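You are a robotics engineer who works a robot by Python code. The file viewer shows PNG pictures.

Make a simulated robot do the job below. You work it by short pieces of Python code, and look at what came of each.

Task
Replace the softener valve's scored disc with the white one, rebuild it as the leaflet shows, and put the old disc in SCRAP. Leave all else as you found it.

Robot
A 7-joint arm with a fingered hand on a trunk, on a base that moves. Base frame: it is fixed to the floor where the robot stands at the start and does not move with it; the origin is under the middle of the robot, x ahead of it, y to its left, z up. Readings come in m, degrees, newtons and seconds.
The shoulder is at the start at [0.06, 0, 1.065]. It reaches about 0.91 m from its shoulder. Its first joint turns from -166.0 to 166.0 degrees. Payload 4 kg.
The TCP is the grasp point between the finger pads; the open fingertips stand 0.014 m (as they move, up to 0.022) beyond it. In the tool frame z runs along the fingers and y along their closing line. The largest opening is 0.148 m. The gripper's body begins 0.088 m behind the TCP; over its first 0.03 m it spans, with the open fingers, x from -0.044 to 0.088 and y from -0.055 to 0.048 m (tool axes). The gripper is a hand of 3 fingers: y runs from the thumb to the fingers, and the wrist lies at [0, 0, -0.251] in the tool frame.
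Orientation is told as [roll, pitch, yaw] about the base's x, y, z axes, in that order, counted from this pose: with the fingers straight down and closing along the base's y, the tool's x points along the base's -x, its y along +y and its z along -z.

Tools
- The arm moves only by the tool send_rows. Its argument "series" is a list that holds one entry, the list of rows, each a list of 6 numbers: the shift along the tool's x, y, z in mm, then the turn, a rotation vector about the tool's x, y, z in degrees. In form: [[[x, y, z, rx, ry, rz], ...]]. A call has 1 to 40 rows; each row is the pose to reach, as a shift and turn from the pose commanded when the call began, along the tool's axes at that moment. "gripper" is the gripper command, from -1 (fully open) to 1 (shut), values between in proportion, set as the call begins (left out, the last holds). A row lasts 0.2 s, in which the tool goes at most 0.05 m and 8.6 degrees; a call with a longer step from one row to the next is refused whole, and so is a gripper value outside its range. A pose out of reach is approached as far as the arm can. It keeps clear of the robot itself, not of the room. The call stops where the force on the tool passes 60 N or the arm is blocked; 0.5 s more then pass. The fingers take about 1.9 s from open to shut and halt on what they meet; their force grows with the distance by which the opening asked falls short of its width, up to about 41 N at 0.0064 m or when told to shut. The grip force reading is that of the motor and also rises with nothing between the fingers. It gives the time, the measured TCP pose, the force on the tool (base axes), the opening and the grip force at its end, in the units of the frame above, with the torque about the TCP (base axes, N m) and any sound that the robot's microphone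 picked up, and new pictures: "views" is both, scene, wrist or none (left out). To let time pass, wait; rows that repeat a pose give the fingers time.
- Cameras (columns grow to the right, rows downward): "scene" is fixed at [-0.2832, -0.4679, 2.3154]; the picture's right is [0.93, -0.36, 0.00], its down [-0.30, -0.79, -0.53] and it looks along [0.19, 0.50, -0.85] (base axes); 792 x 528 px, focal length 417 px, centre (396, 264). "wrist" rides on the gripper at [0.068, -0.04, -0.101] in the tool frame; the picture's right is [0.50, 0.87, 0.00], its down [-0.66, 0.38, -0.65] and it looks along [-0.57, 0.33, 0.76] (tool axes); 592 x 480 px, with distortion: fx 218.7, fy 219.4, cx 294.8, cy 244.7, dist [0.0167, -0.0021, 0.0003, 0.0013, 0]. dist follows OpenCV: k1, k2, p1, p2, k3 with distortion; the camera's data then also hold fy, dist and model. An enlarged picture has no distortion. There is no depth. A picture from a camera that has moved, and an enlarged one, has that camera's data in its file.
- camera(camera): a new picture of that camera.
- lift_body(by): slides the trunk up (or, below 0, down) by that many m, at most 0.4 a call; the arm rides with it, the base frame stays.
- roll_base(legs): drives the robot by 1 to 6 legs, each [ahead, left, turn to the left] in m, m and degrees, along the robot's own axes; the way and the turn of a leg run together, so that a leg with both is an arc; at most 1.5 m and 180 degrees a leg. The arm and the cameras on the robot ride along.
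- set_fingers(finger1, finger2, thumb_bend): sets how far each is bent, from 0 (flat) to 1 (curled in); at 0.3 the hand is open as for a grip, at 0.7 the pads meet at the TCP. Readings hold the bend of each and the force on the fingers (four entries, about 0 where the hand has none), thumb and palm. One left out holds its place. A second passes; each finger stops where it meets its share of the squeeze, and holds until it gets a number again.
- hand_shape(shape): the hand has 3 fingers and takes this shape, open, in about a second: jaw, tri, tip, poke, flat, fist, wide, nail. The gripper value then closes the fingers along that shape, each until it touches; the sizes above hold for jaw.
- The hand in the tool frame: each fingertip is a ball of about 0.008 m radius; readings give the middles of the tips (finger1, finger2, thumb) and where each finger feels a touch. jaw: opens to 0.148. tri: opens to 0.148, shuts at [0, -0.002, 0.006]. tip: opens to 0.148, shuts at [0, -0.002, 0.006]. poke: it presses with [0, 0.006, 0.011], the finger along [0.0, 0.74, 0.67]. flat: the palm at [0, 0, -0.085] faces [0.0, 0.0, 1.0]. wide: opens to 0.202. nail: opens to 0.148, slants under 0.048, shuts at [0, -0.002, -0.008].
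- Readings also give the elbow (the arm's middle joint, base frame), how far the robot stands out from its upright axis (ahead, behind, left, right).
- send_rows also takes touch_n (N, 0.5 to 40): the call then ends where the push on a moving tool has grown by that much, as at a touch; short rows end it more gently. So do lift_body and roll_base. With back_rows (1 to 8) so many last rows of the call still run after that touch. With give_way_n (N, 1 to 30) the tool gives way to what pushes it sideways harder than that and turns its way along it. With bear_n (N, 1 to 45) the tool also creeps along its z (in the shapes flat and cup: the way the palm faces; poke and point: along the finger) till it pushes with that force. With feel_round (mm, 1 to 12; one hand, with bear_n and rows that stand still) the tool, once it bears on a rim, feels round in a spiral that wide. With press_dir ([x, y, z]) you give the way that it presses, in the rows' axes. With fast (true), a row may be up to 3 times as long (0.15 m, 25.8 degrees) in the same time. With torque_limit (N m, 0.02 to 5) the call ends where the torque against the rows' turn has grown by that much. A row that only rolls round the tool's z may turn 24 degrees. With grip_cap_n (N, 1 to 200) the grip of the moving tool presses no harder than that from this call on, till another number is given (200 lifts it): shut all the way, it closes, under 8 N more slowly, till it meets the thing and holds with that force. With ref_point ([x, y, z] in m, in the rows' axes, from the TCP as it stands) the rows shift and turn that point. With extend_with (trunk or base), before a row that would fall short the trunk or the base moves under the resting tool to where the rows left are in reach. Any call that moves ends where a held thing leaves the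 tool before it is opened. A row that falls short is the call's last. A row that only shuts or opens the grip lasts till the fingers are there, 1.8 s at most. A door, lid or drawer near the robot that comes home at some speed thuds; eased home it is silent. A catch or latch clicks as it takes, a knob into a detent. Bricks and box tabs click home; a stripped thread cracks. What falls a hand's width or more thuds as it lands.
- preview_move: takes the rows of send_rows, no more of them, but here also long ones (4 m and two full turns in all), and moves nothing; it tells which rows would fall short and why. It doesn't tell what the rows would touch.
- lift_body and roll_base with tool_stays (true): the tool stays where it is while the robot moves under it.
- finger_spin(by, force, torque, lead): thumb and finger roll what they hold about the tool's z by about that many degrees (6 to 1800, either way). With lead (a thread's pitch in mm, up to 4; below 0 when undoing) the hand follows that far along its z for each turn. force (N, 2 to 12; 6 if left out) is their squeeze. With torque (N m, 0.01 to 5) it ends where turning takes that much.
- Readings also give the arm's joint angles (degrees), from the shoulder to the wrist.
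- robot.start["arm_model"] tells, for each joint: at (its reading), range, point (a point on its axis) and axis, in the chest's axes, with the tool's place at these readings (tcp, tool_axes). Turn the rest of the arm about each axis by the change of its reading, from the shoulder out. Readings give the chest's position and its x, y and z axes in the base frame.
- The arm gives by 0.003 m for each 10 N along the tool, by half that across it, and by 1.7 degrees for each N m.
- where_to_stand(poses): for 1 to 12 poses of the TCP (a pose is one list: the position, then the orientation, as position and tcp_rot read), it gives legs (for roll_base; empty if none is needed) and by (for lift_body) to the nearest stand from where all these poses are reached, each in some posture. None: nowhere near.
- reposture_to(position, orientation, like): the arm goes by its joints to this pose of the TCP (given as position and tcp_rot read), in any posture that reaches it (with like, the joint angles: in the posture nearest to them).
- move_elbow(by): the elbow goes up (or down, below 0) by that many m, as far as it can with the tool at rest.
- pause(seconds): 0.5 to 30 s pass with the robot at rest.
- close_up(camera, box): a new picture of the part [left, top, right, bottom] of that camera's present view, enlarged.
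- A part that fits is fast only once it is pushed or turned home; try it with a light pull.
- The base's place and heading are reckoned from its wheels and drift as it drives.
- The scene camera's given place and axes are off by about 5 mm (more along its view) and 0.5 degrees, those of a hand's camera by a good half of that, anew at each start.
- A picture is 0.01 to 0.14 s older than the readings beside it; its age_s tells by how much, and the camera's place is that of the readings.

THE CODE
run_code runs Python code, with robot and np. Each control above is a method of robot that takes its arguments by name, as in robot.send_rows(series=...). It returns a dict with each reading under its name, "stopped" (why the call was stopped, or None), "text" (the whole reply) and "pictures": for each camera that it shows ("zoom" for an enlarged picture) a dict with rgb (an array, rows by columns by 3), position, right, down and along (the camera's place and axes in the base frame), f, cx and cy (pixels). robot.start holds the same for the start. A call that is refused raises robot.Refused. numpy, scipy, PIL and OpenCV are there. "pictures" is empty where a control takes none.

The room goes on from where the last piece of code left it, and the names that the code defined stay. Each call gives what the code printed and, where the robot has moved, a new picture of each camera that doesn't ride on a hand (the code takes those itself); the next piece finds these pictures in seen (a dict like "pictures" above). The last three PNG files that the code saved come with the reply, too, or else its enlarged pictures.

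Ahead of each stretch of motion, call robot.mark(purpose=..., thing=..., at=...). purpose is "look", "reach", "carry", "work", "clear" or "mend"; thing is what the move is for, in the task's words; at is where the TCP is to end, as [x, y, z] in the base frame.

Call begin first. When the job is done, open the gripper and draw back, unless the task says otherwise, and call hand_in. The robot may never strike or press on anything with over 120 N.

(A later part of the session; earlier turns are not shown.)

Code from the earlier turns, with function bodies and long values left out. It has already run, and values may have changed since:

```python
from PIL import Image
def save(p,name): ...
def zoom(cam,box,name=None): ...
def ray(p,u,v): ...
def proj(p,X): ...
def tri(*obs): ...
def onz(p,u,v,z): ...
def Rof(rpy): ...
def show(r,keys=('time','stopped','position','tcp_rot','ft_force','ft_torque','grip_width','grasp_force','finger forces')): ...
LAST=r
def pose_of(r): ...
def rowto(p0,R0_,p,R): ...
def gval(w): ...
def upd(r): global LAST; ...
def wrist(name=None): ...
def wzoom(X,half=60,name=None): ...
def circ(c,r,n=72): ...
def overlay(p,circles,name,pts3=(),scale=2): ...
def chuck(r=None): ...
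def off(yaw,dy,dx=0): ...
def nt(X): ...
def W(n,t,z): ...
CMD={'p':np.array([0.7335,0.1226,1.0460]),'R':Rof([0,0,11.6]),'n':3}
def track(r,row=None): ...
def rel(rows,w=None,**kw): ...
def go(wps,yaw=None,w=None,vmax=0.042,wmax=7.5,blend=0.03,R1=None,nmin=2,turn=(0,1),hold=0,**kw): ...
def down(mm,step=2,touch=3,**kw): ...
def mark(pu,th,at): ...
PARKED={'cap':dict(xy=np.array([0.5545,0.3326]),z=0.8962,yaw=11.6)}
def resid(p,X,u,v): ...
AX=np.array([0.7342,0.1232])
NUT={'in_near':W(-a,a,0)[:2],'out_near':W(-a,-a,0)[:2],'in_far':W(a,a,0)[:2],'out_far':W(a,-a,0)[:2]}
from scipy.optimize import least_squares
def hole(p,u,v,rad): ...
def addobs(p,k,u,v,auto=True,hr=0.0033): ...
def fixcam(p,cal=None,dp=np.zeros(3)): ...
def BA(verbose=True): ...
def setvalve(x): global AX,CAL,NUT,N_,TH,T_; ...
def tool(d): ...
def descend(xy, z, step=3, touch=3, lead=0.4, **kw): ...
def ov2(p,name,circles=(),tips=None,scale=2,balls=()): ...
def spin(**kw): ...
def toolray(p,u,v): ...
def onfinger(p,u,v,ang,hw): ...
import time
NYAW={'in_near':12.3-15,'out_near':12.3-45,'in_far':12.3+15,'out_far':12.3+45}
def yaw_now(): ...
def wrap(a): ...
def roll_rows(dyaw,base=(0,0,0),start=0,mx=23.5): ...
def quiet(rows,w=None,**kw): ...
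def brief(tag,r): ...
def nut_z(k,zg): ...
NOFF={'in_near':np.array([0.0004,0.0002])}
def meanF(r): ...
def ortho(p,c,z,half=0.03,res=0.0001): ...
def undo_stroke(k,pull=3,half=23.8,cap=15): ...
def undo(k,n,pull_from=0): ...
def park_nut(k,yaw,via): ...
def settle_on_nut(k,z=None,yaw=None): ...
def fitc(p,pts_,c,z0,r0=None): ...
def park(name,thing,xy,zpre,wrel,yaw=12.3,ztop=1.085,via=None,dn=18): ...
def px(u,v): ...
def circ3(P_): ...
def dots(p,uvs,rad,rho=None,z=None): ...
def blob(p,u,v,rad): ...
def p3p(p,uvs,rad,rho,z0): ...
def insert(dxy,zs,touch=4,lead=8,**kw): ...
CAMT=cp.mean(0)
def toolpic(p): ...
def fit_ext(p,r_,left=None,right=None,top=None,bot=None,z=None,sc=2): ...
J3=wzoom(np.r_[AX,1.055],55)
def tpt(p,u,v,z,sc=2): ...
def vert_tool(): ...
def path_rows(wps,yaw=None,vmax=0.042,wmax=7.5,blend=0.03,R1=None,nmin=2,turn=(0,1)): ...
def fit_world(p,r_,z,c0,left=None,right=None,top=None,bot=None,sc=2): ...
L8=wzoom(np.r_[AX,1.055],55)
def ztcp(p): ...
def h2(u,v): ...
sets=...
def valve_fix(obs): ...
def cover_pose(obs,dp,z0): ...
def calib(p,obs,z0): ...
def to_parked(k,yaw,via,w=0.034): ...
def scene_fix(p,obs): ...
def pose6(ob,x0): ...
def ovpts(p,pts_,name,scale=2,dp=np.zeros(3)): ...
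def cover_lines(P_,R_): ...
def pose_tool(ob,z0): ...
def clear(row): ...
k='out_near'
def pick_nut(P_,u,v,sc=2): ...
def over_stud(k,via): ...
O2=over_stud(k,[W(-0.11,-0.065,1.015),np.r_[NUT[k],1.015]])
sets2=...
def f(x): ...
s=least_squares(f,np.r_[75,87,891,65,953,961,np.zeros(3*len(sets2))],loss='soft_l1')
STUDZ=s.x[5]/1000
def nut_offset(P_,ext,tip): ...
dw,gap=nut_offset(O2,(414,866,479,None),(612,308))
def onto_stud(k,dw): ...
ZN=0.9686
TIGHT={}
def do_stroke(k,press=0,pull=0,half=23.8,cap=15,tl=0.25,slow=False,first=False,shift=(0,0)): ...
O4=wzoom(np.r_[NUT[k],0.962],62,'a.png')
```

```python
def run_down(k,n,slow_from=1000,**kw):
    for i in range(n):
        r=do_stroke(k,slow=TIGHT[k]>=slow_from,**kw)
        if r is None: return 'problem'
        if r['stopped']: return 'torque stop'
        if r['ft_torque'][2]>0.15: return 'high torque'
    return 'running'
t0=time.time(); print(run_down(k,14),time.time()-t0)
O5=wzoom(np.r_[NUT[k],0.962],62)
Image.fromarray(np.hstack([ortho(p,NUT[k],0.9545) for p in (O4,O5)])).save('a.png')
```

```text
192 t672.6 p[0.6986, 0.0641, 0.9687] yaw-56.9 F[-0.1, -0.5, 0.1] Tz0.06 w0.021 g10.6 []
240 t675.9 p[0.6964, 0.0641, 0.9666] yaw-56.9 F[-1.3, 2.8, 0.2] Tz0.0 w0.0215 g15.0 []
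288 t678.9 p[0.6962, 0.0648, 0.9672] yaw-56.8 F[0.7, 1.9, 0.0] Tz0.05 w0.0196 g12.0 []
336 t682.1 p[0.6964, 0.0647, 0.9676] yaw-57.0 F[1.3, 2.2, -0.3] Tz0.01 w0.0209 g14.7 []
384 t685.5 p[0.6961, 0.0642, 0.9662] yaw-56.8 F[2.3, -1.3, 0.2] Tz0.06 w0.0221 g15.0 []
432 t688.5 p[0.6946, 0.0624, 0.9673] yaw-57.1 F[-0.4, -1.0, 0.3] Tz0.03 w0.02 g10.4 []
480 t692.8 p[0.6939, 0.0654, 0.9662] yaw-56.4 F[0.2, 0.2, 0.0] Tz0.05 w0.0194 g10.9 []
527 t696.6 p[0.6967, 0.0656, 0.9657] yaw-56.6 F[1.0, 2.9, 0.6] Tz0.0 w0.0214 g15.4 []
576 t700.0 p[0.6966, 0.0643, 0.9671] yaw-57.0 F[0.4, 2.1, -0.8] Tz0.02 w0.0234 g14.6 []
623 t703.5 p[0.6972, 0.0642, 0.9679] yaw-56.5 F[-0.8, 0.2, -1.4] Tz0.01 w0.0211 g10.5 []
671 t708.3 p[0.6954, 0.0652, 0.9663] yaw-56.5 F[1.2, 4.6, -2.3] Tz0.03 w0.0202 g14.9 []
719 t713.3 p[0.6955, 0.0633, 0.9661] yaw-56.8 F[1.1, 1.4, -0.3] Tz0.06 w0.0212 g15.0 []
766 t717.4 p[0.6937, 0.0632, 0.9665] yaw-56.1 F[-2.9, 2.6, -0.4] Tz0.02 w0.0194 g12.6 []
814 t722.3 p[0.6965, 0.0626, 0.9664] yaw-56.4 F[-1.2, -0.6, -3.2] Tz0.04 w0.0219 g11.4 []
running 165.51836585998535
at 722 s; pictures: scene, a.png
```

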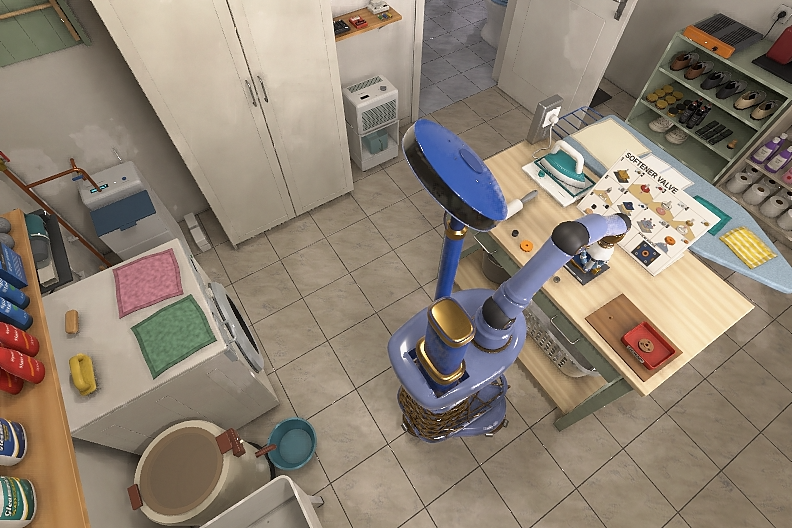

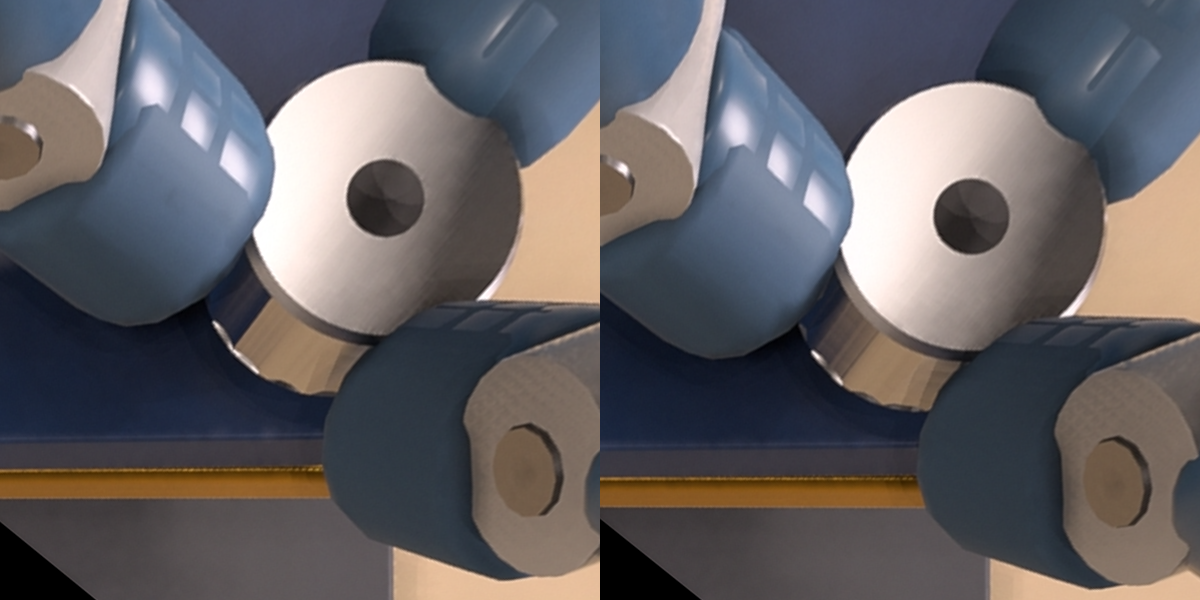

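```python
t0=time.time(); print(run_down(k,13,slow_from=1000,tl=0.2),time.time()-t0)
O6=wzoom(np.r_[NUT[k],0.962],62,'a.png'); print(LAST['text'])
```

```text
861 t725.8 p[0.6972, 0.0645, 0.9676] yaw-56.7 F[0.2, -0.3, 0.3] Tz0.01 w0.0215 g10.5 []
909 t730.1 p[0.6971, 0.0621, 0.9655] yaw-56.6 F[2.1, -0.2, -0.3] Tz0.02 w0.0193 g15.0 []
957 t733.6 p[0.696, 0.066, 0.9651] yaw-56.4 F[0.9, 1.0, 0.2] Tz0.01 w0.0209 g10.1 []
1005 t736.7 p[0.6957, 0.0639, 0.9664] yaw-56.6 F[-0.7, -0.6, 0.7] Tz0.02 w0.0178 g15.0 []
1052 t741.2 p[0.6961, 0.0637, 0.9661] yaw-56.3 F[-0.2, 1.2, -0.7] Tz0.04 w0.0199 g11.3 []
1100 t746.1 p[0.6956, 0.0642, 0.9659] yaw-56.7 F[-3.1, 4.3, 1.0] Tz0.01 w0.0206 g14.9 []
1147 t751.2 p[0.6965, 0.0673, 0.965] yaw-56.4 F[1.8, 2.8, 0.5] Tz0.04 w0.0214 g15.4 []
1195 t756.5 p[0.6958, 0.0655, 0.9649] yaw-56.5 F[-2.1, -1.7, -1.0] Tz-0.04 w0.0202 g14.8 []
1242 t760.8 p[0.696, 0.0657, 0.9647] yaw-56.5 F[1.4, 1.9, 0.5] Tz0.02 w0.0211 g15.2 []
1290 t765.1 p[0.6958, 0.0653, 0.9645] yaw-56.2 F[0.3, 3.3, -0.2] Tz0.15 w0.0208 g14.8 []
1330 t770.1 p[0.6966, 0.0632, 0.964] yaw-49.1 F[-1.5, 0.0, -0.1] Tz0.23 w0.0215 g15.3 ['stopped in row 7: the torque grew by the amount asked; the commanded pose is now the measured one']
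torque stop 152.54645681381226
time: 770.1
position: [0.6966, 0.0632, 0.964]
tcp_rot: [-0.2, 0.0, -49.1]
ft_force: [-1.5, 0.0, -0.1]
ft_torque: [0.0, 0.0, 0.23]
grip_width: 0.0215
grasp_force: 15.3
shape: tip
bend: [0.65, 0.65, 0.65]
finger forces: [17.0, 14.5, 0.0, 0.0, 11.2, 0.1]
fingertips: [[0.0173, 0.0062, 0.005], [-0.0148, 0.0087, 0.0041], [-0.0002, -0.0155, 0.0051]]
touch: [[0.0121, 0.0054, 0.0049], [-0.0104, 0.007, 0.0041], [0.0007, -0.0107, 0.0036]]
joint angles: [3.8, 23.4, 4.7, 99.5, -2.3, 57.4, -27.5]
elbow: [0.4122, -0.0036, 1.3599]
joints allow a turn about the tool's z of: [250.0, -190.0]
trunk travel left (down, up): [-0.5, 0.09]
robot x, y, heading: [0.1914, -0.0399, 11.5]
stands out: [0.574, 0.344, 0.319, 0.302]
chest position: [0.1893, -0.0408, 1.0656]
chest axes: [[0.9794, 0.2019, 0.0001], [-0.2019, 0.9794, -0.0001], [-0.0001, 0.0001, 1.0]]
stopped in row 7: the torque grew by the amount asked; the commanded pose is now the measured one
at 770 s; pictures: scene, a.png
```

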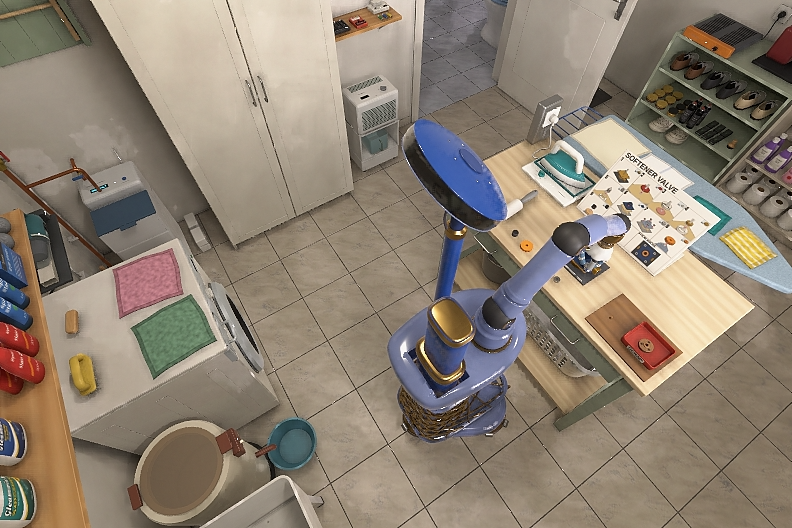

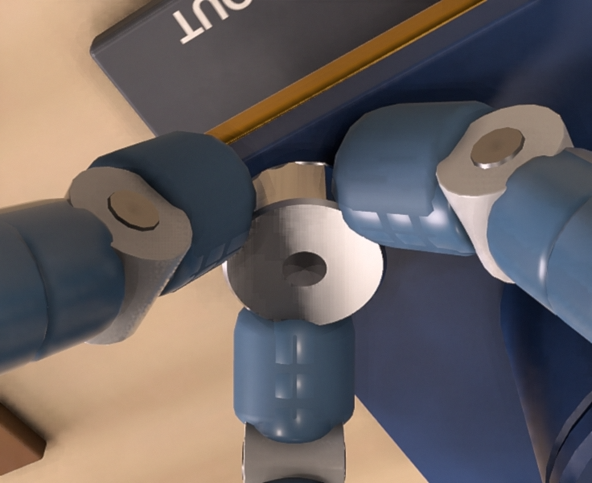

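```python
P0=wzoom(np.r_[NUT[k],0.962],40)
r=quiet([[0]*6]*2,gripper=1,grip_cap_n=24); brief('grip',r)
r=quiet([[0,0,0,0,0,a_] for a_ in (2,4,6)],torque_limit=0.12); brief('turn',r)
P1=wzoom(np.r_[NUT[k],0.962],40)
Image.fromarray(np.hstack([ortho(p,NUT[k],0.9666,half=0.02,res=0.00006) for p in (P0,P1)])).save('a.png')
```

```text
grip t770.9 p[0.6961, 0.0632, 0.9636] yaw-49.1 F[-3.7, -0.9, 0.4] Tz0.23 w0.0218 g24.3 ['mean force: [-2.7, -0.03, 0.09]']
turn t771.9 p[0.6954, 0.0632, 0.9647] yaw-54.9 F[-1.6, -0.6, 0.1] Tz0.3 w0.0218 g23.7 []
at 772 s; pictures: scene, a.png
```

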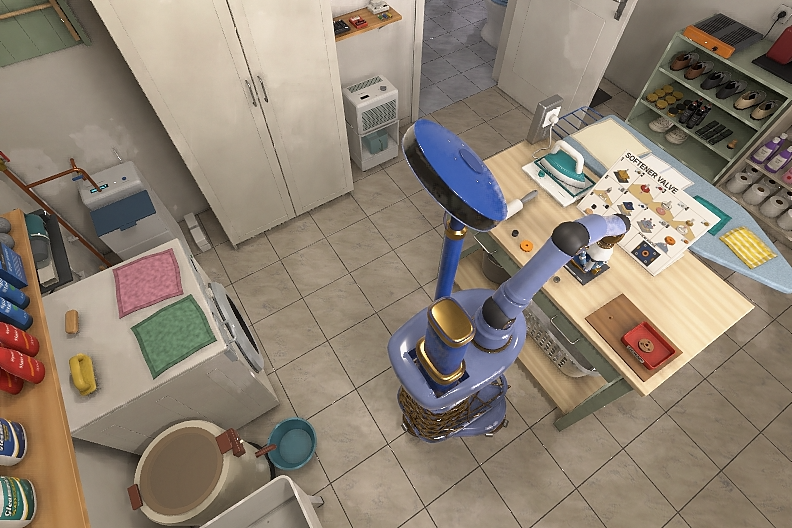

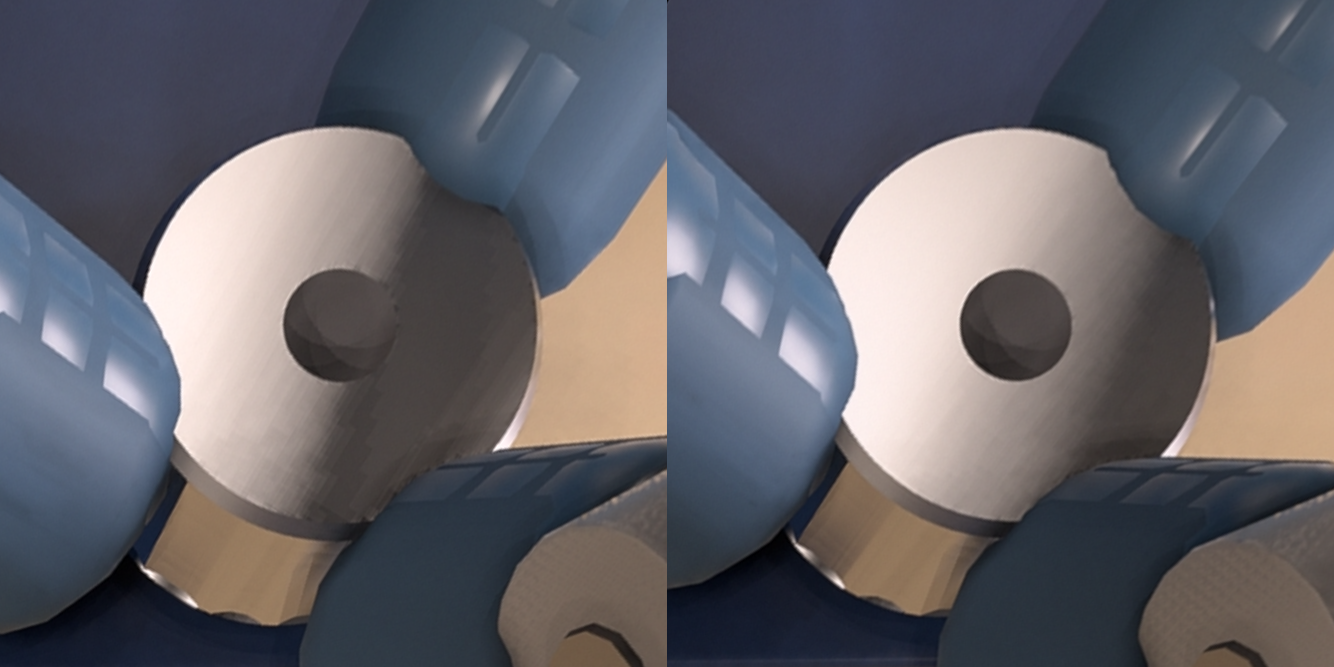

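```python
def leave_nut_to(k_next,via):
    mark('clear','cover nut',CMD['p']+[0,0,0.05])
    rel([[0]*6],w=0.033)
    xy=PARKED[k_next]['xy']; mark('reach','cover nut',np.r_[xy,0.898]); p=CMD['p'].copy()
    go([[p[0],p[1],via[0][2]]]+via+[np.r_[xy,0.99],np.r_[xy,0.922]],yaw=NYAW[k_next]+23.8,blend=0.02,vmax=0.038,wmax=8.5,turn=(0.17,0.9))
    P_=wzoom(np.r_[xy,0.895],50); ov2(P_,'a.png',[(*xy,0.898,0.0125)]); return P_
k='in_far'
O1=leave_nut_to(k,[W(-0.11,-0.02,1.03)])
```

```text
time: 773.4 | stopped: None | position: [0.6959, 0.0633, 0.9651] | tcp_rot: [-0.2, 0.0, -55.4] | ft_force: [0.3, 0.4, -0.1] | ft_torque: [0.01, 0.04, 0.0] | grip_width: 0.0332 | grasp_force: 0.1 | finger forces: [0.1, 0.0, 0.1, 0.1, 0.0, 0.1]
   >> mean force: [-0.61, -0.16, -0.49]
   innov mm [-0.1  0.1  0.7] cmd [0.696  0.0632 0.9646]
time: 779.1 | stopped: None | position: [0.5853, 0.1325, 0.9237] | tcp_rot: [0.1, 0.1, 50.5] | ft_force: [0.1, -0.2, -0.4] | ft_torque: [-0.02, -0.02, 0.02] | grip_width: 0.0338 | grasp_force: 0.0 | finger forces: [0.0, 0.0, 0.0, 0.1, 0.0, 0.0]
   innov mm [1.  0.2 1.7] cmd [0.5846 0.1324 0.9225]
at 779 s; pictures: scene, a.png
```

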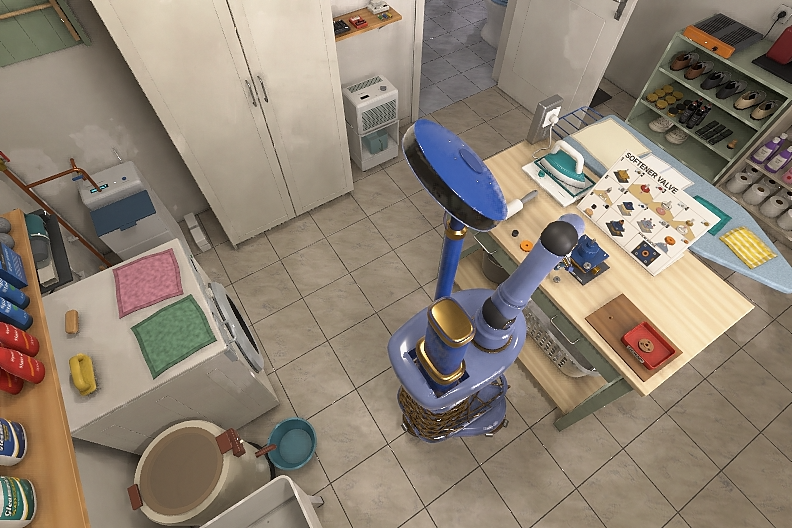

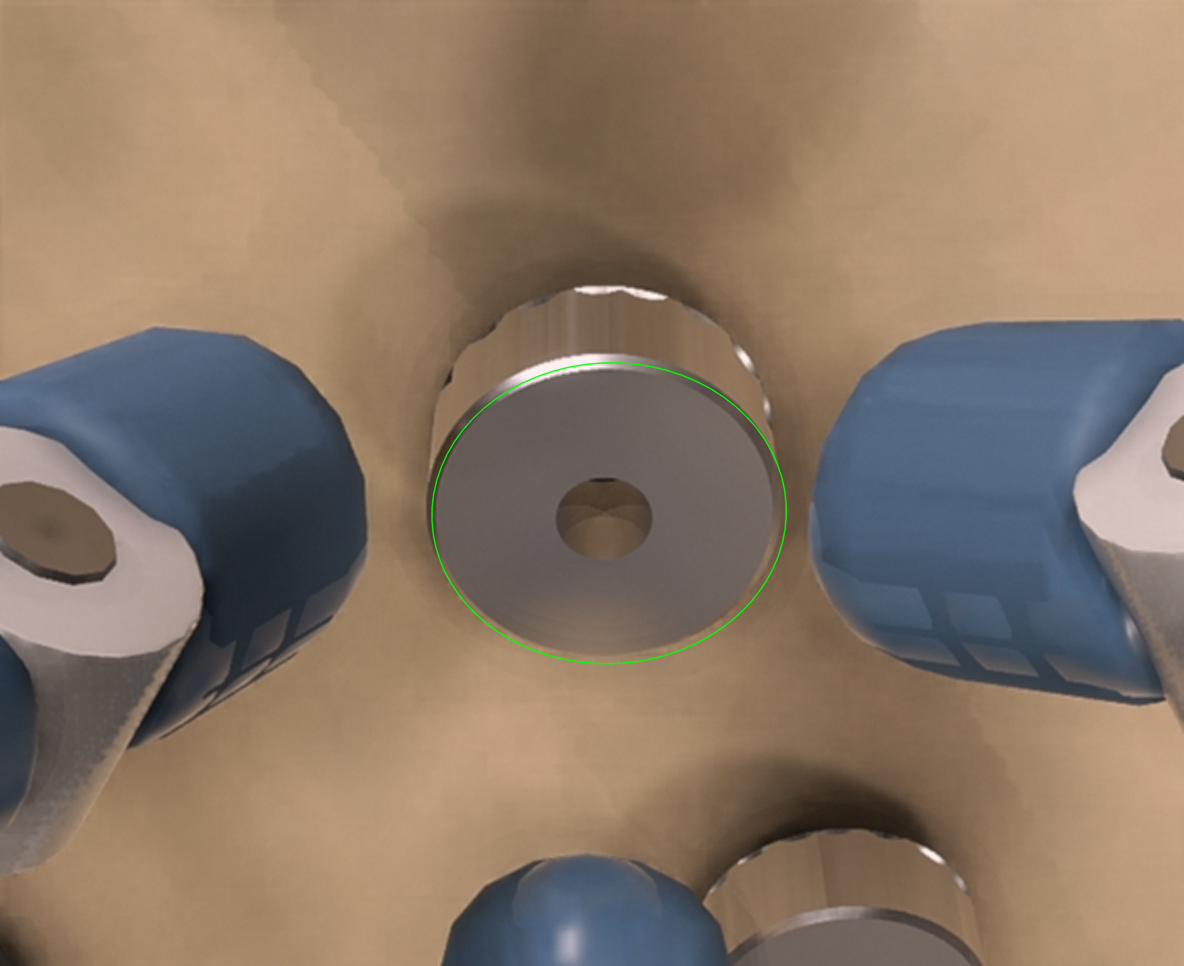

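```python
pick_nut(O1,604,519)
O2=over_stud(k,[W(-0.12,0.055,1.03),W(0.0,0.085,1.035),np.r_[NUT[k],1.03]])
```

```text
nut in tool [-0.3965  1.6274 24.9296]
time: 780.4 | stopped: None | position: [0.5853, 0.1342, 0.8963] | tcp_rot: [0.1, 0.2, 50.5] | ft_force: [-0.1, 0.5, 0.0] | ft_torque: [-0.02, -0.02, -0.02] | grip_width: 0.0301 | grasp_force: 0.0 | finger forces: [0.0, 0.0, 0.1, 0.1, 0.1, 0.0]
   innov mm [ 0.9  0.4 -0.8] cmd [0.5847 0.1339 0.8968]
time: 781.8 | stopped: None | position: [0.5854, 0.1341, 0.8965] | tcp_rot: [0.0, 0.1, 50.8] | ft_force: [-0.4, -0.4, -0.6] | ft_torque: [0.01, -0.03, 0.02] | grip_width: 0.0208 | grasp_force: 10.3 | finger forces: [9.0, 9.2, 0.0, 0.0, 9.3, 0.0]
   >> mean force: [0.04, 0.11, -0.08]
   innov mm [ 0.7  0.2 -0.3] cmd [0.5849 0.134  0.8967]
chuck tool [-0.0001 -0.0011  0.006 ] dia 0.0199 world [0.5863 0.1335 0.8905] tips [[0.0152, 0.0083, 0.0067], [-0.0151, 0.0088, 0.0055], [-0.0007, -0.019, 0.0059]]
[[0.0104, 0.0064, 0.0067], [-0.0116, 0.005, 0.0063], [-0.0002, -0.0134, 0.0061]]
time: 785.7 | stopped: None | position: [0.7721, 0.1837, 0.9987] | tcp_rot: [0.0, 0.0, 51.2] | ft_force: [0.5, 0.2, -1.3] | ft_torque: [0.0, 0.04, 0.0] | grip_width: 0.0215 | grasp_force: 10.4 | finger forces: [8.4, 9.7, 0.0, 0.0, 10.8, 0.0]
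   innov mm [-0.2  0.5  0.7] cmd [0.7722 0.1833 0.9982]
chuck tool [-0.0003 -0.0016  0.0054] dia 0.0195 world [0.7735 0.1829 0.9933] tips [[0.0149, 0.0075, 0.005], [-0.0151, 0.0082, 0.0059], [0.0008, -0.0193, 0.0054]]
at 786 s; pictures: scene, a.png
```

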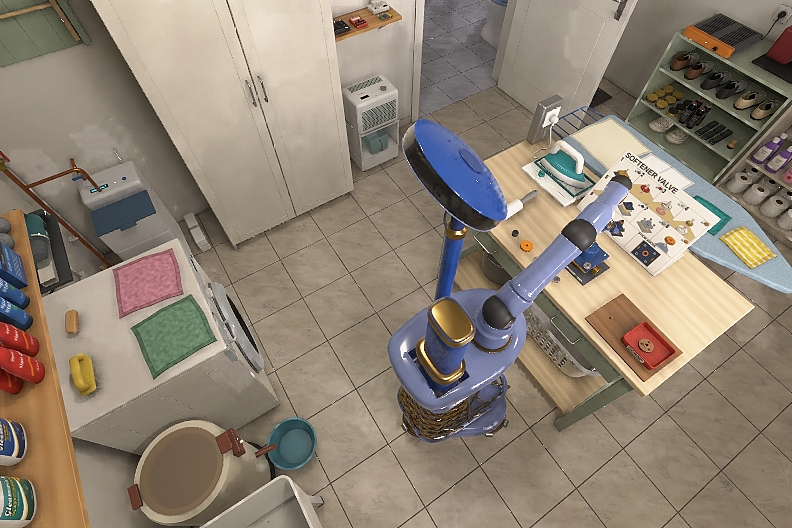

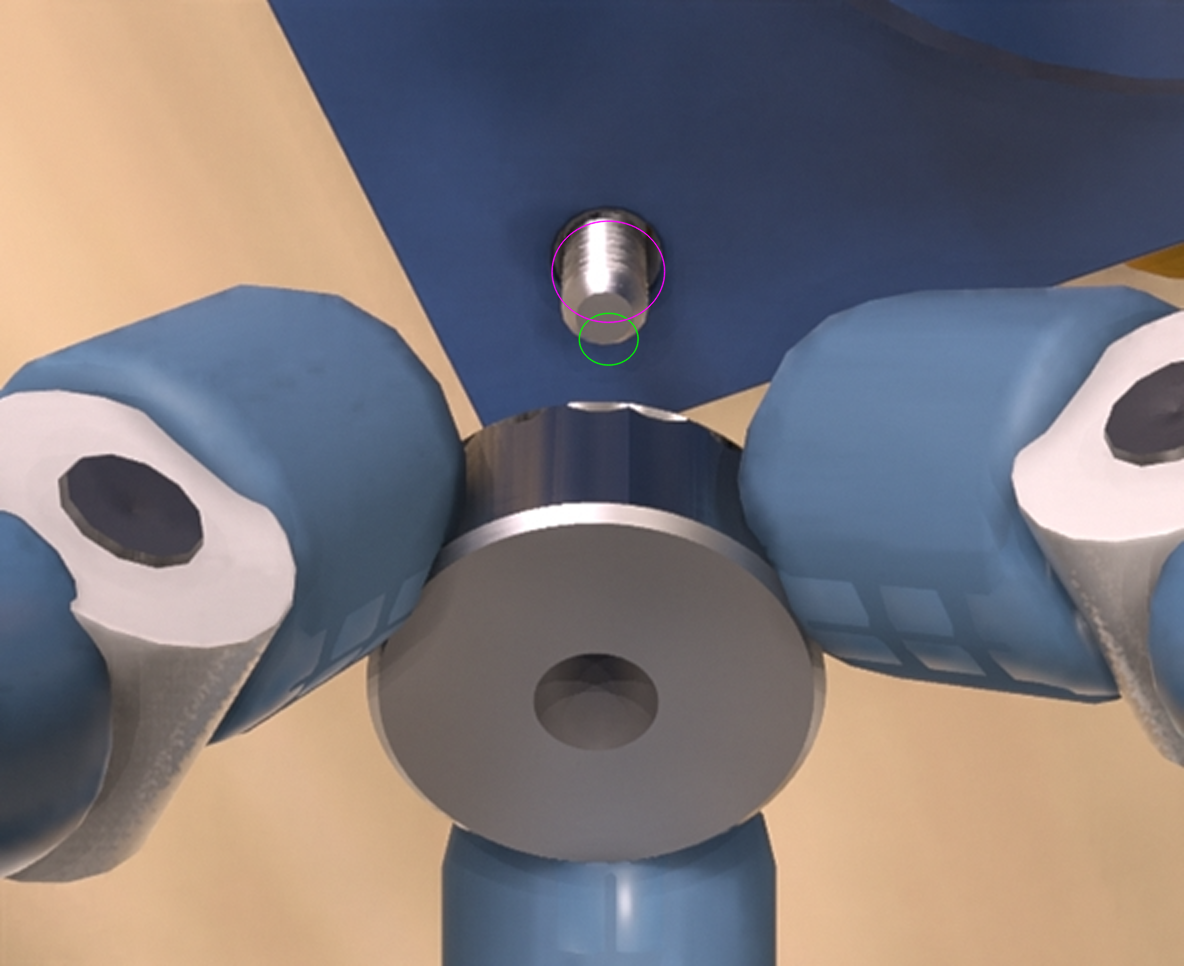

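```python
def nut_shift(k,P_,ext,tip):
    dw,gap=nut_offset(P_,ext,tip); nv=fit_ext(P_,0.0125,*ext)
    d2=NUT[k]+NOFF.get(k,0)-(CMD['p']+CMD['R']@(nv-[0.0003,0.0004,0]))[:2]; print('by place',d2*1000)
    return np.r_[0.55*dw[:2]+0.45*d2,0],gap
def start_thread(k):
    TIGHT[k]=0; mark('work','cover nut',np.r_[NUT[k],0.9655])
    F=np.array(LAST['ft_force'])[:2]; sh=np.clip(F*0.00022,-0.0012,0.0012)
    do_stroke(k,press=1.2,first=True,shift=tuple(sh))
    do_stroke(k,press=1.2)
    r=do_stroke(k,press=1.2,pull=2.5)
    return r['ft_force'][2]<-2.5
dw,gap=nut_shift(k,O2,(367,826,502,861),(605,318))
z0=ztcp(O2); O3=onto_stud(k,dw)
if z0-LAST['position'][2]>(gap+1)/1000: print('thread taken',start_thread(k))
```

```text
tool mm [-0.  -1.5 -2.4] res [-0.1  0.1  0.1 -0.1  0.   0. ]
zt 0.9986296834121089 stud [-1.0136 -0.3586 40.6405]
shift world [-0.2905  1.4887  0.    ] gap 28.50682940542647
tool mm [-0.  -1.5 -2.4] res [-0.1  0.1  0.1 -0.1  0.   0. ]
by place [-1.6485  0.7827]
time: 789.0 | stopped: stopped in row 14: the force on the tool changed by as much as was asked; the commanded pose now lies on the row's line, as far along as the tool got | position: [0.7716, 0.184, 0.9677] | tcp_rot: [0.0, -0.1, 51.2] | ft_force: [0.3, -0.9, 1.4] | ft_torque: [0.04, -0.03, 0.0] | grip_width: 0.022 | grasp_force: 14.7 | finger forces: [11.4, 13.6, 0.0, 0.1, 15.4, 0.0]
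   >> stopped in row 14: the force on the tool changed by as much as was asked; the commanded pose now lies on the row's line, as far along as the tool got
went down 30.8
47 t790.1 p[0.7718, 0.1845, 0.9672] yaw3.8 F[4.9, 1.2, 2.4] Tz0.05 w0.0219 g14.5 []
95 t794.6 p[0.771, 0.1834, 0.9658] yaw3.4 F[0.1, 1.9, -0.3] Tz0.05 w0.0194 g10.5 []
143 t798.5 p[0.7716, 0.1842, 0.9668] yaw3.4 F[-2.7, 1.1, -6.8] Tz0.0 w0.0216 g15.4 []
thread taken True
at 799 s; pictures: scene, a.png
```

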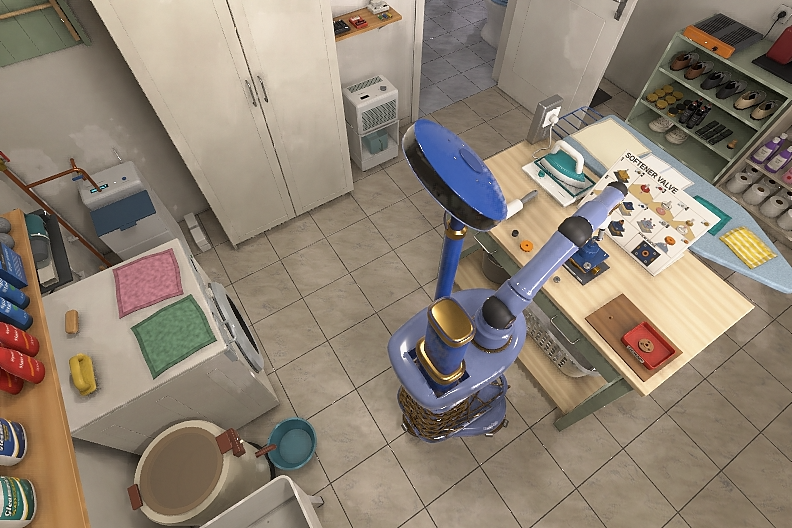

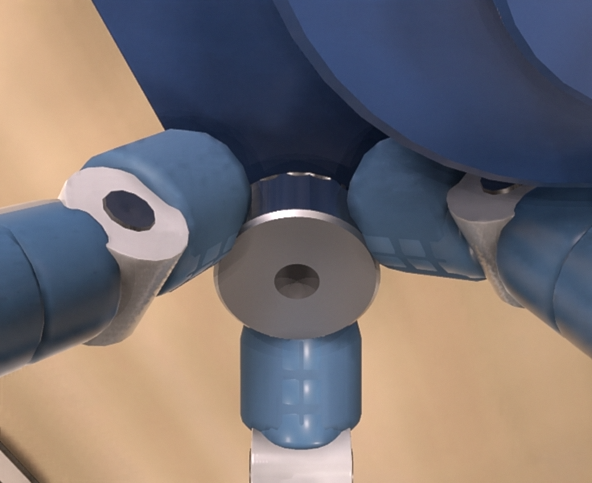

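```python
t0=time.time(); print(run_down(k,14,slow_from=1130),time.time()-t0)
```

```text
191 t803.2 p[0.7722, 0.1827, 0.9674] yaw3.1 F[-0.7, 0.6, 0.7] Tz0.0 w0.0213 g10.6 []
239 t806.6 p[0.772, 0.1842, 0.9671] yaw3.4 F[0.1, 2.8, -0.4] Tz0.02 w0.0212 g11.8 []
286 t810.0 p[0.772, 0.1848, 0.9669] yaw3.4 F[-3.2, 0.7, 0.0] Tz0.02 w0.0224 g14.8 []
334 t813.0 p[0.7708, 0.1825, 0.966] yaw3.1 F[-0.3, -2.1, 0.3] Tz0.0 w0.0181 g14.9 []
382 t816.8 p[0.7738, 0.1831, 0.9668] yaw3.3 F[0.1, -1.3, 0.4] Tz0.03 w0.019 g14.6 []
430 t820.6 p[0.7723, 0.183, 0.9683] yaw3.3 F[-0.7, 2.6, 0.1] Tz0.03 w0.0209 g14.6 []
478 t823.8 p[0.7726, 0.1842, 0.9677] yaw3.2 F[-0.7, 0.3, 0.4] Tz0.0 w0.0209 g10.3 []
526 t827.0 p[0.7728, 0.1833, 0.9674] yaw3.5 F[-0.7, 2.2, -0.3] Tz-0.05 w0.0216 g10.4 []
573 t830.3 p[0.7728, 0.1838, 0.9668] yaw3.5 F[1.8, -0.7, -0.9] Tz0.04 w0.0195 g10.2 []
621 t833.9 p[0.7716, 0.1834, 0.9686] yaw3.2 F[-1.4, 0.7, -0.4] Tz0.02 w0.0189 g14.9 []
669 t837.8 p[0.7712, 0.1852, 0.9658] yaw3.3 F[-1.5, -0.1, -0.4] Tz0.03 w0.022 g14.8 []
717 t841.5 p[0.7726, 0.1847, 0.9656] yaw3.6 F[0.8, 2.4, 0.2] Tz0.02 w0.0225 g10.1 []
765 t845.0 p[0.772, 0.1833, 0.9662] yaw3.2 F[0.6, 1.3, 1.0] Tz0.04 w0.021 g10.3 []
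813 t848.4 p[0.773, 0.1831, 0.9665] yaw3.3 F[-1.4, 1.3, -0.1] Tz0.06 w0.0208 g15.4 []
running 150.50950455665588
at 848 s; pictures: scene
```

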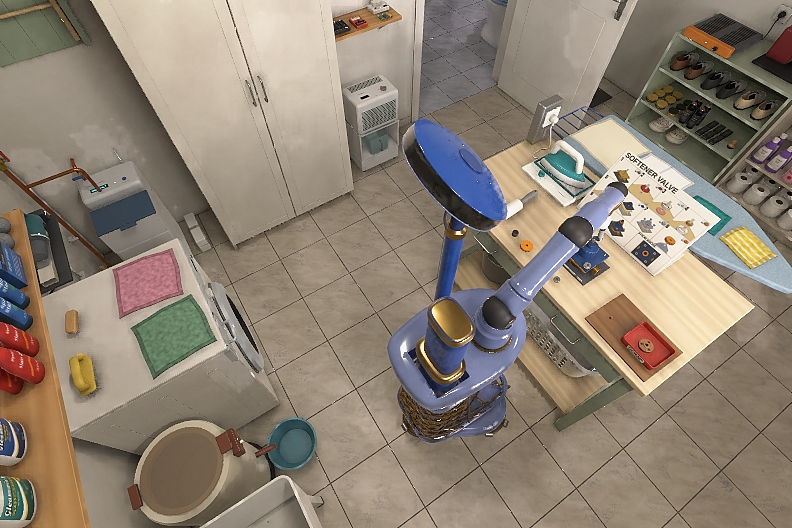

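```python
def finish_nut(k,n):
    for i in range(n):
        near=TIGHT[k]>=1130 or LAST['ft_torque'][2]>0.11
        r=do_stroke(k,slow=near,cap=24 if near else 15,tl=0.27 if near else 0.2)
        if r is None: return 'problem'
        if r['stopped'] and near: return 'torque stop'
        if r['ft_torque'][2]>0.27: return 'tight'
    return 'running'
if not LAST['stopped']:
    t0=time.time(); print(finish_nut(k,13),time.time()-t0)
O6=wzoom(np.r_[NUT[k],0.962],62,'a.png')
```

```text
860 t852.1 p[0.7731, 0.1834, 0.9671] yaw3.4 F[-2.6, -1.0, 0.8] Tz0.01 w0.0212 g10.6 []
908 t855.7 p[0.7707, 0.1826, 0.9676] yaw3.5 F[0.0, -0.1, 0.4] Tz0.04 w0.0204 g10.5 []
956 t858.9 p[0.7725, 0.1825, 0.9659] yaw3.3 F[-1.6, -0.4, 0.0] Tz0.0 w0.0204 g10.7 []
1003 t862.2 p[0.7724, 0.1838, 0.9667] yaw3.6 F[-0.2, -0.7, -0.6] Tz0.02 w0.0211 g10.7 []
1052 t865.6 p[0.7722, 0.1827, 0.9672] yaw3.1 F[0.0, -0.6, 0.0] Tz0.01 w0.0195 g15.1 []
1099 t869.4 p[0.7714, 0.1834, 0.9645] yaw3.4 F[-1.5, 3.1, 0.3] Tz0.05 w0.0218 g14.8 []
1147 t872.4 p[0.7718, 0.1838, 0.9637] yaw3.3 F[-2.0, 0.6, 0.7] Tz0.03 w0.0214 g10.9 []
1195 t876.3 p[0.7714, 0.1835, 0.9647] yaw3.5 F[-0.5, 2.6, -0.9] Tz0.02 w0.0214 g22.5 []
1242 t880.1 p[0.7723, 0.1834, 0.9644] yaw3.5 F[-0.6, 0.5, -0.2] Tz0.03 w0.0194 g17.4 []
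1290 t884.4 p[0.7733, 0.1846, 0.9644] yaw3.3 F[0.2, 2.4, 0.1] Tz0.03 w0.0224 g23.8 []
1338 t888.0 p[0.771, 0.1836, 0.9651] yaw3.6 F[-2.3, -1.7, -0.6] Tz0.06 w0.0215 g22.9 []
1385 t892.4 p[0.7717, 0.1839, 0.9645] yaw3.6 F[-2.0, 2.4, 0.3] Tz0.25 w0.0216 g24.2 []
1433 t896.2 p[0.7709, 0.1824, 0.9645] yaw3.5 F[-2.7, -3.6, -0.1] Tz0.25 w0.0191 g24.5 []
running 158.36733412742615
at 896 s; pictures: scene, a.png
```

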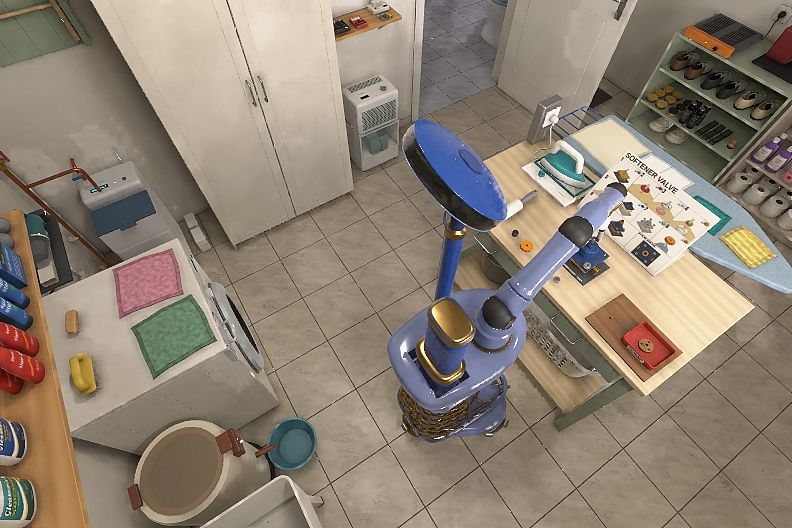

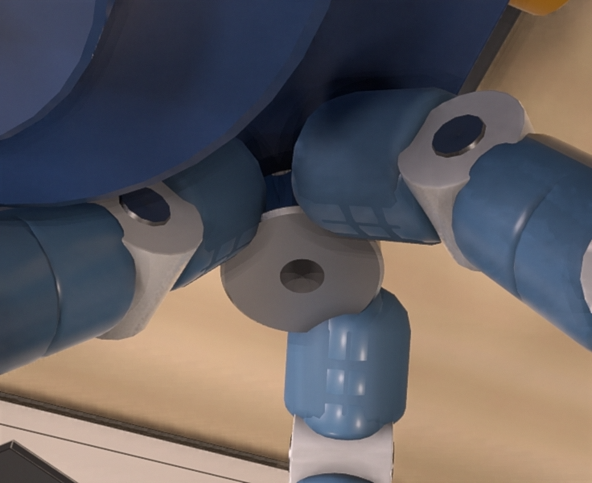

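```python
k='out_far'
O1=leave_nut_to(k,[W(0.03,0.07,1.035),W(-0.10,0.06,1.035)])
print(LAST['fingertips'])
```

```text
time: 898.1 | stopped: None | position: [0.7711, 0.1826, 0.9641] | tcp_rot: [0.0, 0.1, 3.3] | ft_force: [0.4, 0.4, -0.1] | ft_torque: [0.03, 0.0, -0.02] | grip_width: 0.0324 | grasp_force: 0.0 | finger forces: [0.1, 0.0, 0.1, 0.0, 0.0, 0.0]
   >> mean force: [-0.79, -0.43, 0.4]
   innov mm [-1.2 -0.6 -1.4] cmd [0.7719 0.183  0.9651]
time: 902.5 | stopped: None | position: [0.5942, 0.0775, 0.9221] | tcp_rot: [0.0, -0.1, 80.7] | ft_force: [0.0, 0.5, -0.3] | ft_torque: [-0.05, -0.01, 0.01] | grip_width: 0.033 | grasp_force: 0.0 | finger forces: [0.1, 0.0, 0.1, 0.0, 0.0, 0.0]
   innov mm [-1.2 -0.1  0.1] cmd [0.5951 0.0776 0.922 ]
[[0.0219, 0.0113, 0.0052], [-0.0212, 0.0131, 0.0063], [-0.0003, -0.0237, 0.0065]]
at 902 s; pictures: scene, a.png
```

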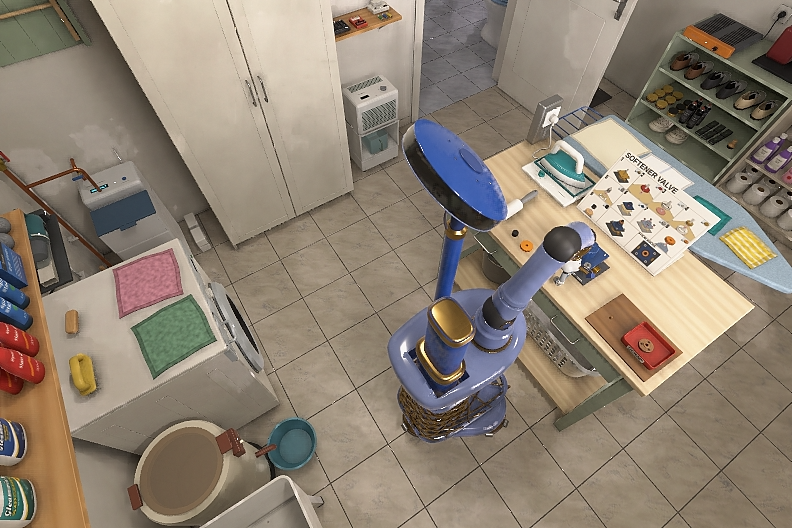

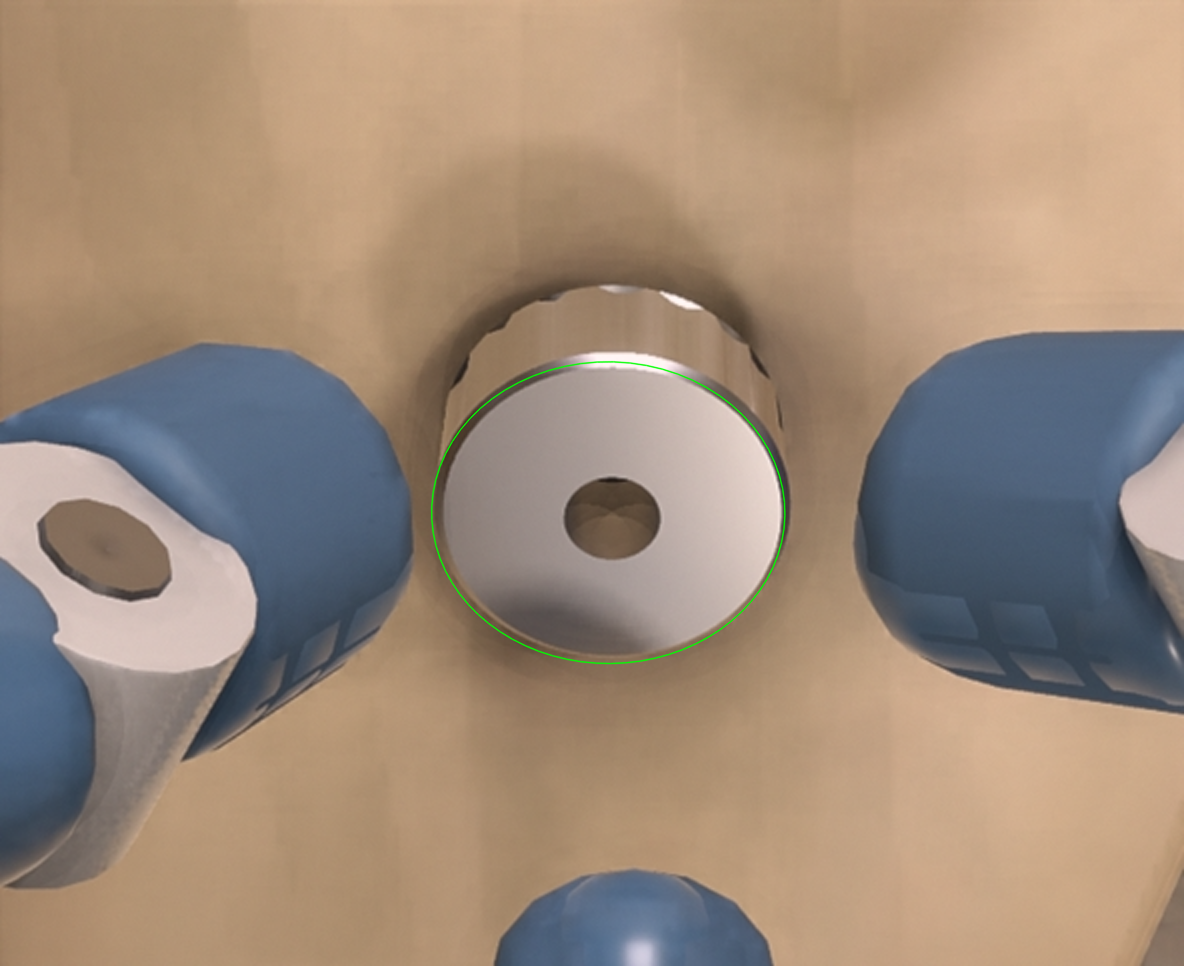

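```python
pick_nut(O1,612,518)
O2=over_stud(k,[W(-0.12,-0.04,1.04),W(0.0,-0.085,1.045),np.r_[NUT[k],1.035]])
```

```text
nut in tool [ 0.166  -1.5595 24.2364]
time: 903.7 | stopped: None | position: [0.598, 0.0788, 0.8976] | tcp_rot: [0.0, -0.1, 80.7] | ft_force: [0.1, 0.1, 0.4] | ft_torque: [0.0, -0.01, -0.01] | grip_width: 0.03 | grasp_force: 0.0 | finger forces: [0.0, 0.0, 0.0, 0.0, 0.0, 0.0]
   innov mm [0.7 1.1 0.3] cmd [0.5975 0.078  0.8974]
time: 905.4 | stopped: None | position: [0.5979, 0.0788, 0.8977] | tcp_rot: [0.0, -0.1, 80.7] | ft_force: [0.3, -0.8, -0.3] | ft_torque: [0.02, -0.01, 0.01] | grip_width: 0.0204 | grasp_force: 12.7 | finger forces: [9.3, 10.5, 0.1, 0.1, 10.2, 0.0]
   >> mean force: [-0.03, -0.04, 0.03]
   innov mm [0.4 0.8 0.3] cmd [0.5976 0.0782 0.8975]
chuck tool [-0.0011  0.0018  0.0052] dia 0.0192 world [0.5963 0.0802 0.8925] tips [[0.0151, 0.0087, 0.0048], [-0.0166, 0.0101, 0.0052], [-0.0002, -0.0158, 0.0057]]
[[0.0113, 0.0058, 0.0053], [-0.0126, 0.0064, 0.0055], [-0.001, -0.0108, 0.0057]]
time: 909.5 | stopped: None | position: [0.7948, 0.086, 0.9985] | tcp_rot: [-0.3, -0.1, 81.1] | ft_force: [-0.4, 0.3, -0.6] | ft_torque: [-0.01, -0.02, 0.0] | grip_width: 0.0214 | grasp_force: 15.2 | finger forces: [11.5, 14.8, 0.1, 0.1, 14.0, 0.0]
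   innov mm [1.2 0.5 0.5] cmd [0.794  0.0856 0.9981]
chuck tool [-0.0015  0.0011  0.0054] dia 0.0191 world [0.794  0.0877 0.9931] tips [[0.0143, 0.0087, 0.0052], [-0.0166, 0.0101, 0.0052], [-0.0003, -0.0164, 0.0059]]
at 910 s; pictures: scene, a.png
```

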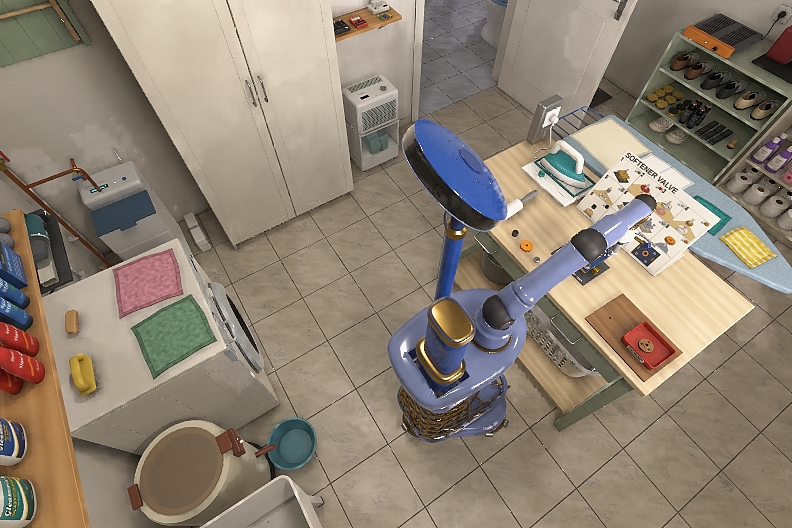

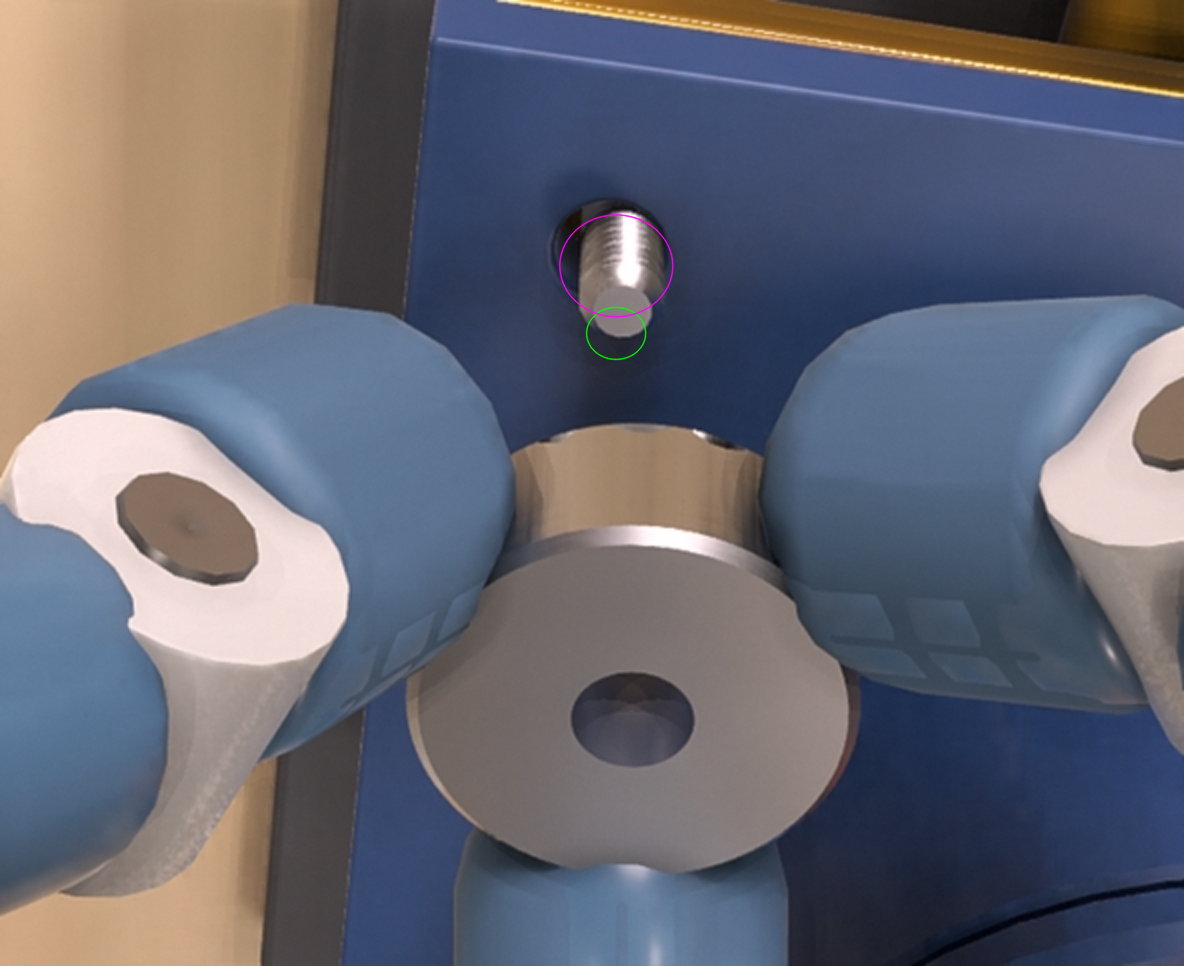

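```python
import inspect
dw,gap=nut_shift(k,O2,(407,860,524,None),(622,311)); print(dw*1000,gap); z0=ztcp(O2)
mark('carry','cover nut',np.r_[NUT[k],0.9655])
O3=onto_stud(k,dw)
print(z0-LAST['position'][2])
if z0-LAST['position'][2]>(gap+1)/1000: print(start_thread(k))
```

```text
tool mm [-0.9  0.7 -1.6] res [ 0. -0.  0.  0.  0.]
zt 0.9984763040328294 stud [-0.2633 -0.3032 40.4871]
shift world [ 0.9013 -0.813   0.0013] gap 27.589406842574103
tool mm [-0.9  0.7 -1.6] res [ 0. -0.  0.  0.  0.]
by place [-0.2757 -1.4262]
[ 0.3717 -1.0889  0.    ] 27.589406842574103
time: 912.2 | stopped: stopped in row 11: the force on the tool changed by as much as was asked; the commanded pose now lies on the row's line, as far along as the tool got | position: [0.794, 0.0837, 0.972] | tcp_rot: [-0.3, -0.2, 81.1] | ft_force: [-0.4, -0.6, 1.2] | ft_torque: [0.01, 0.0, 0.0] | grip_width: 0.0214 | grasp_force: 15.7 | finger forces: [11.6, 15.0, 0.1, 0.0, 15.0, 0.0]
   >> stopped in row 11: the force on the tool changed by as much as was asked; the commanded pose now lies on the row's line, as far along as the tool got
went down 26.4
0.026476304032829412
at 912 s; pictures: scene, a.png
```

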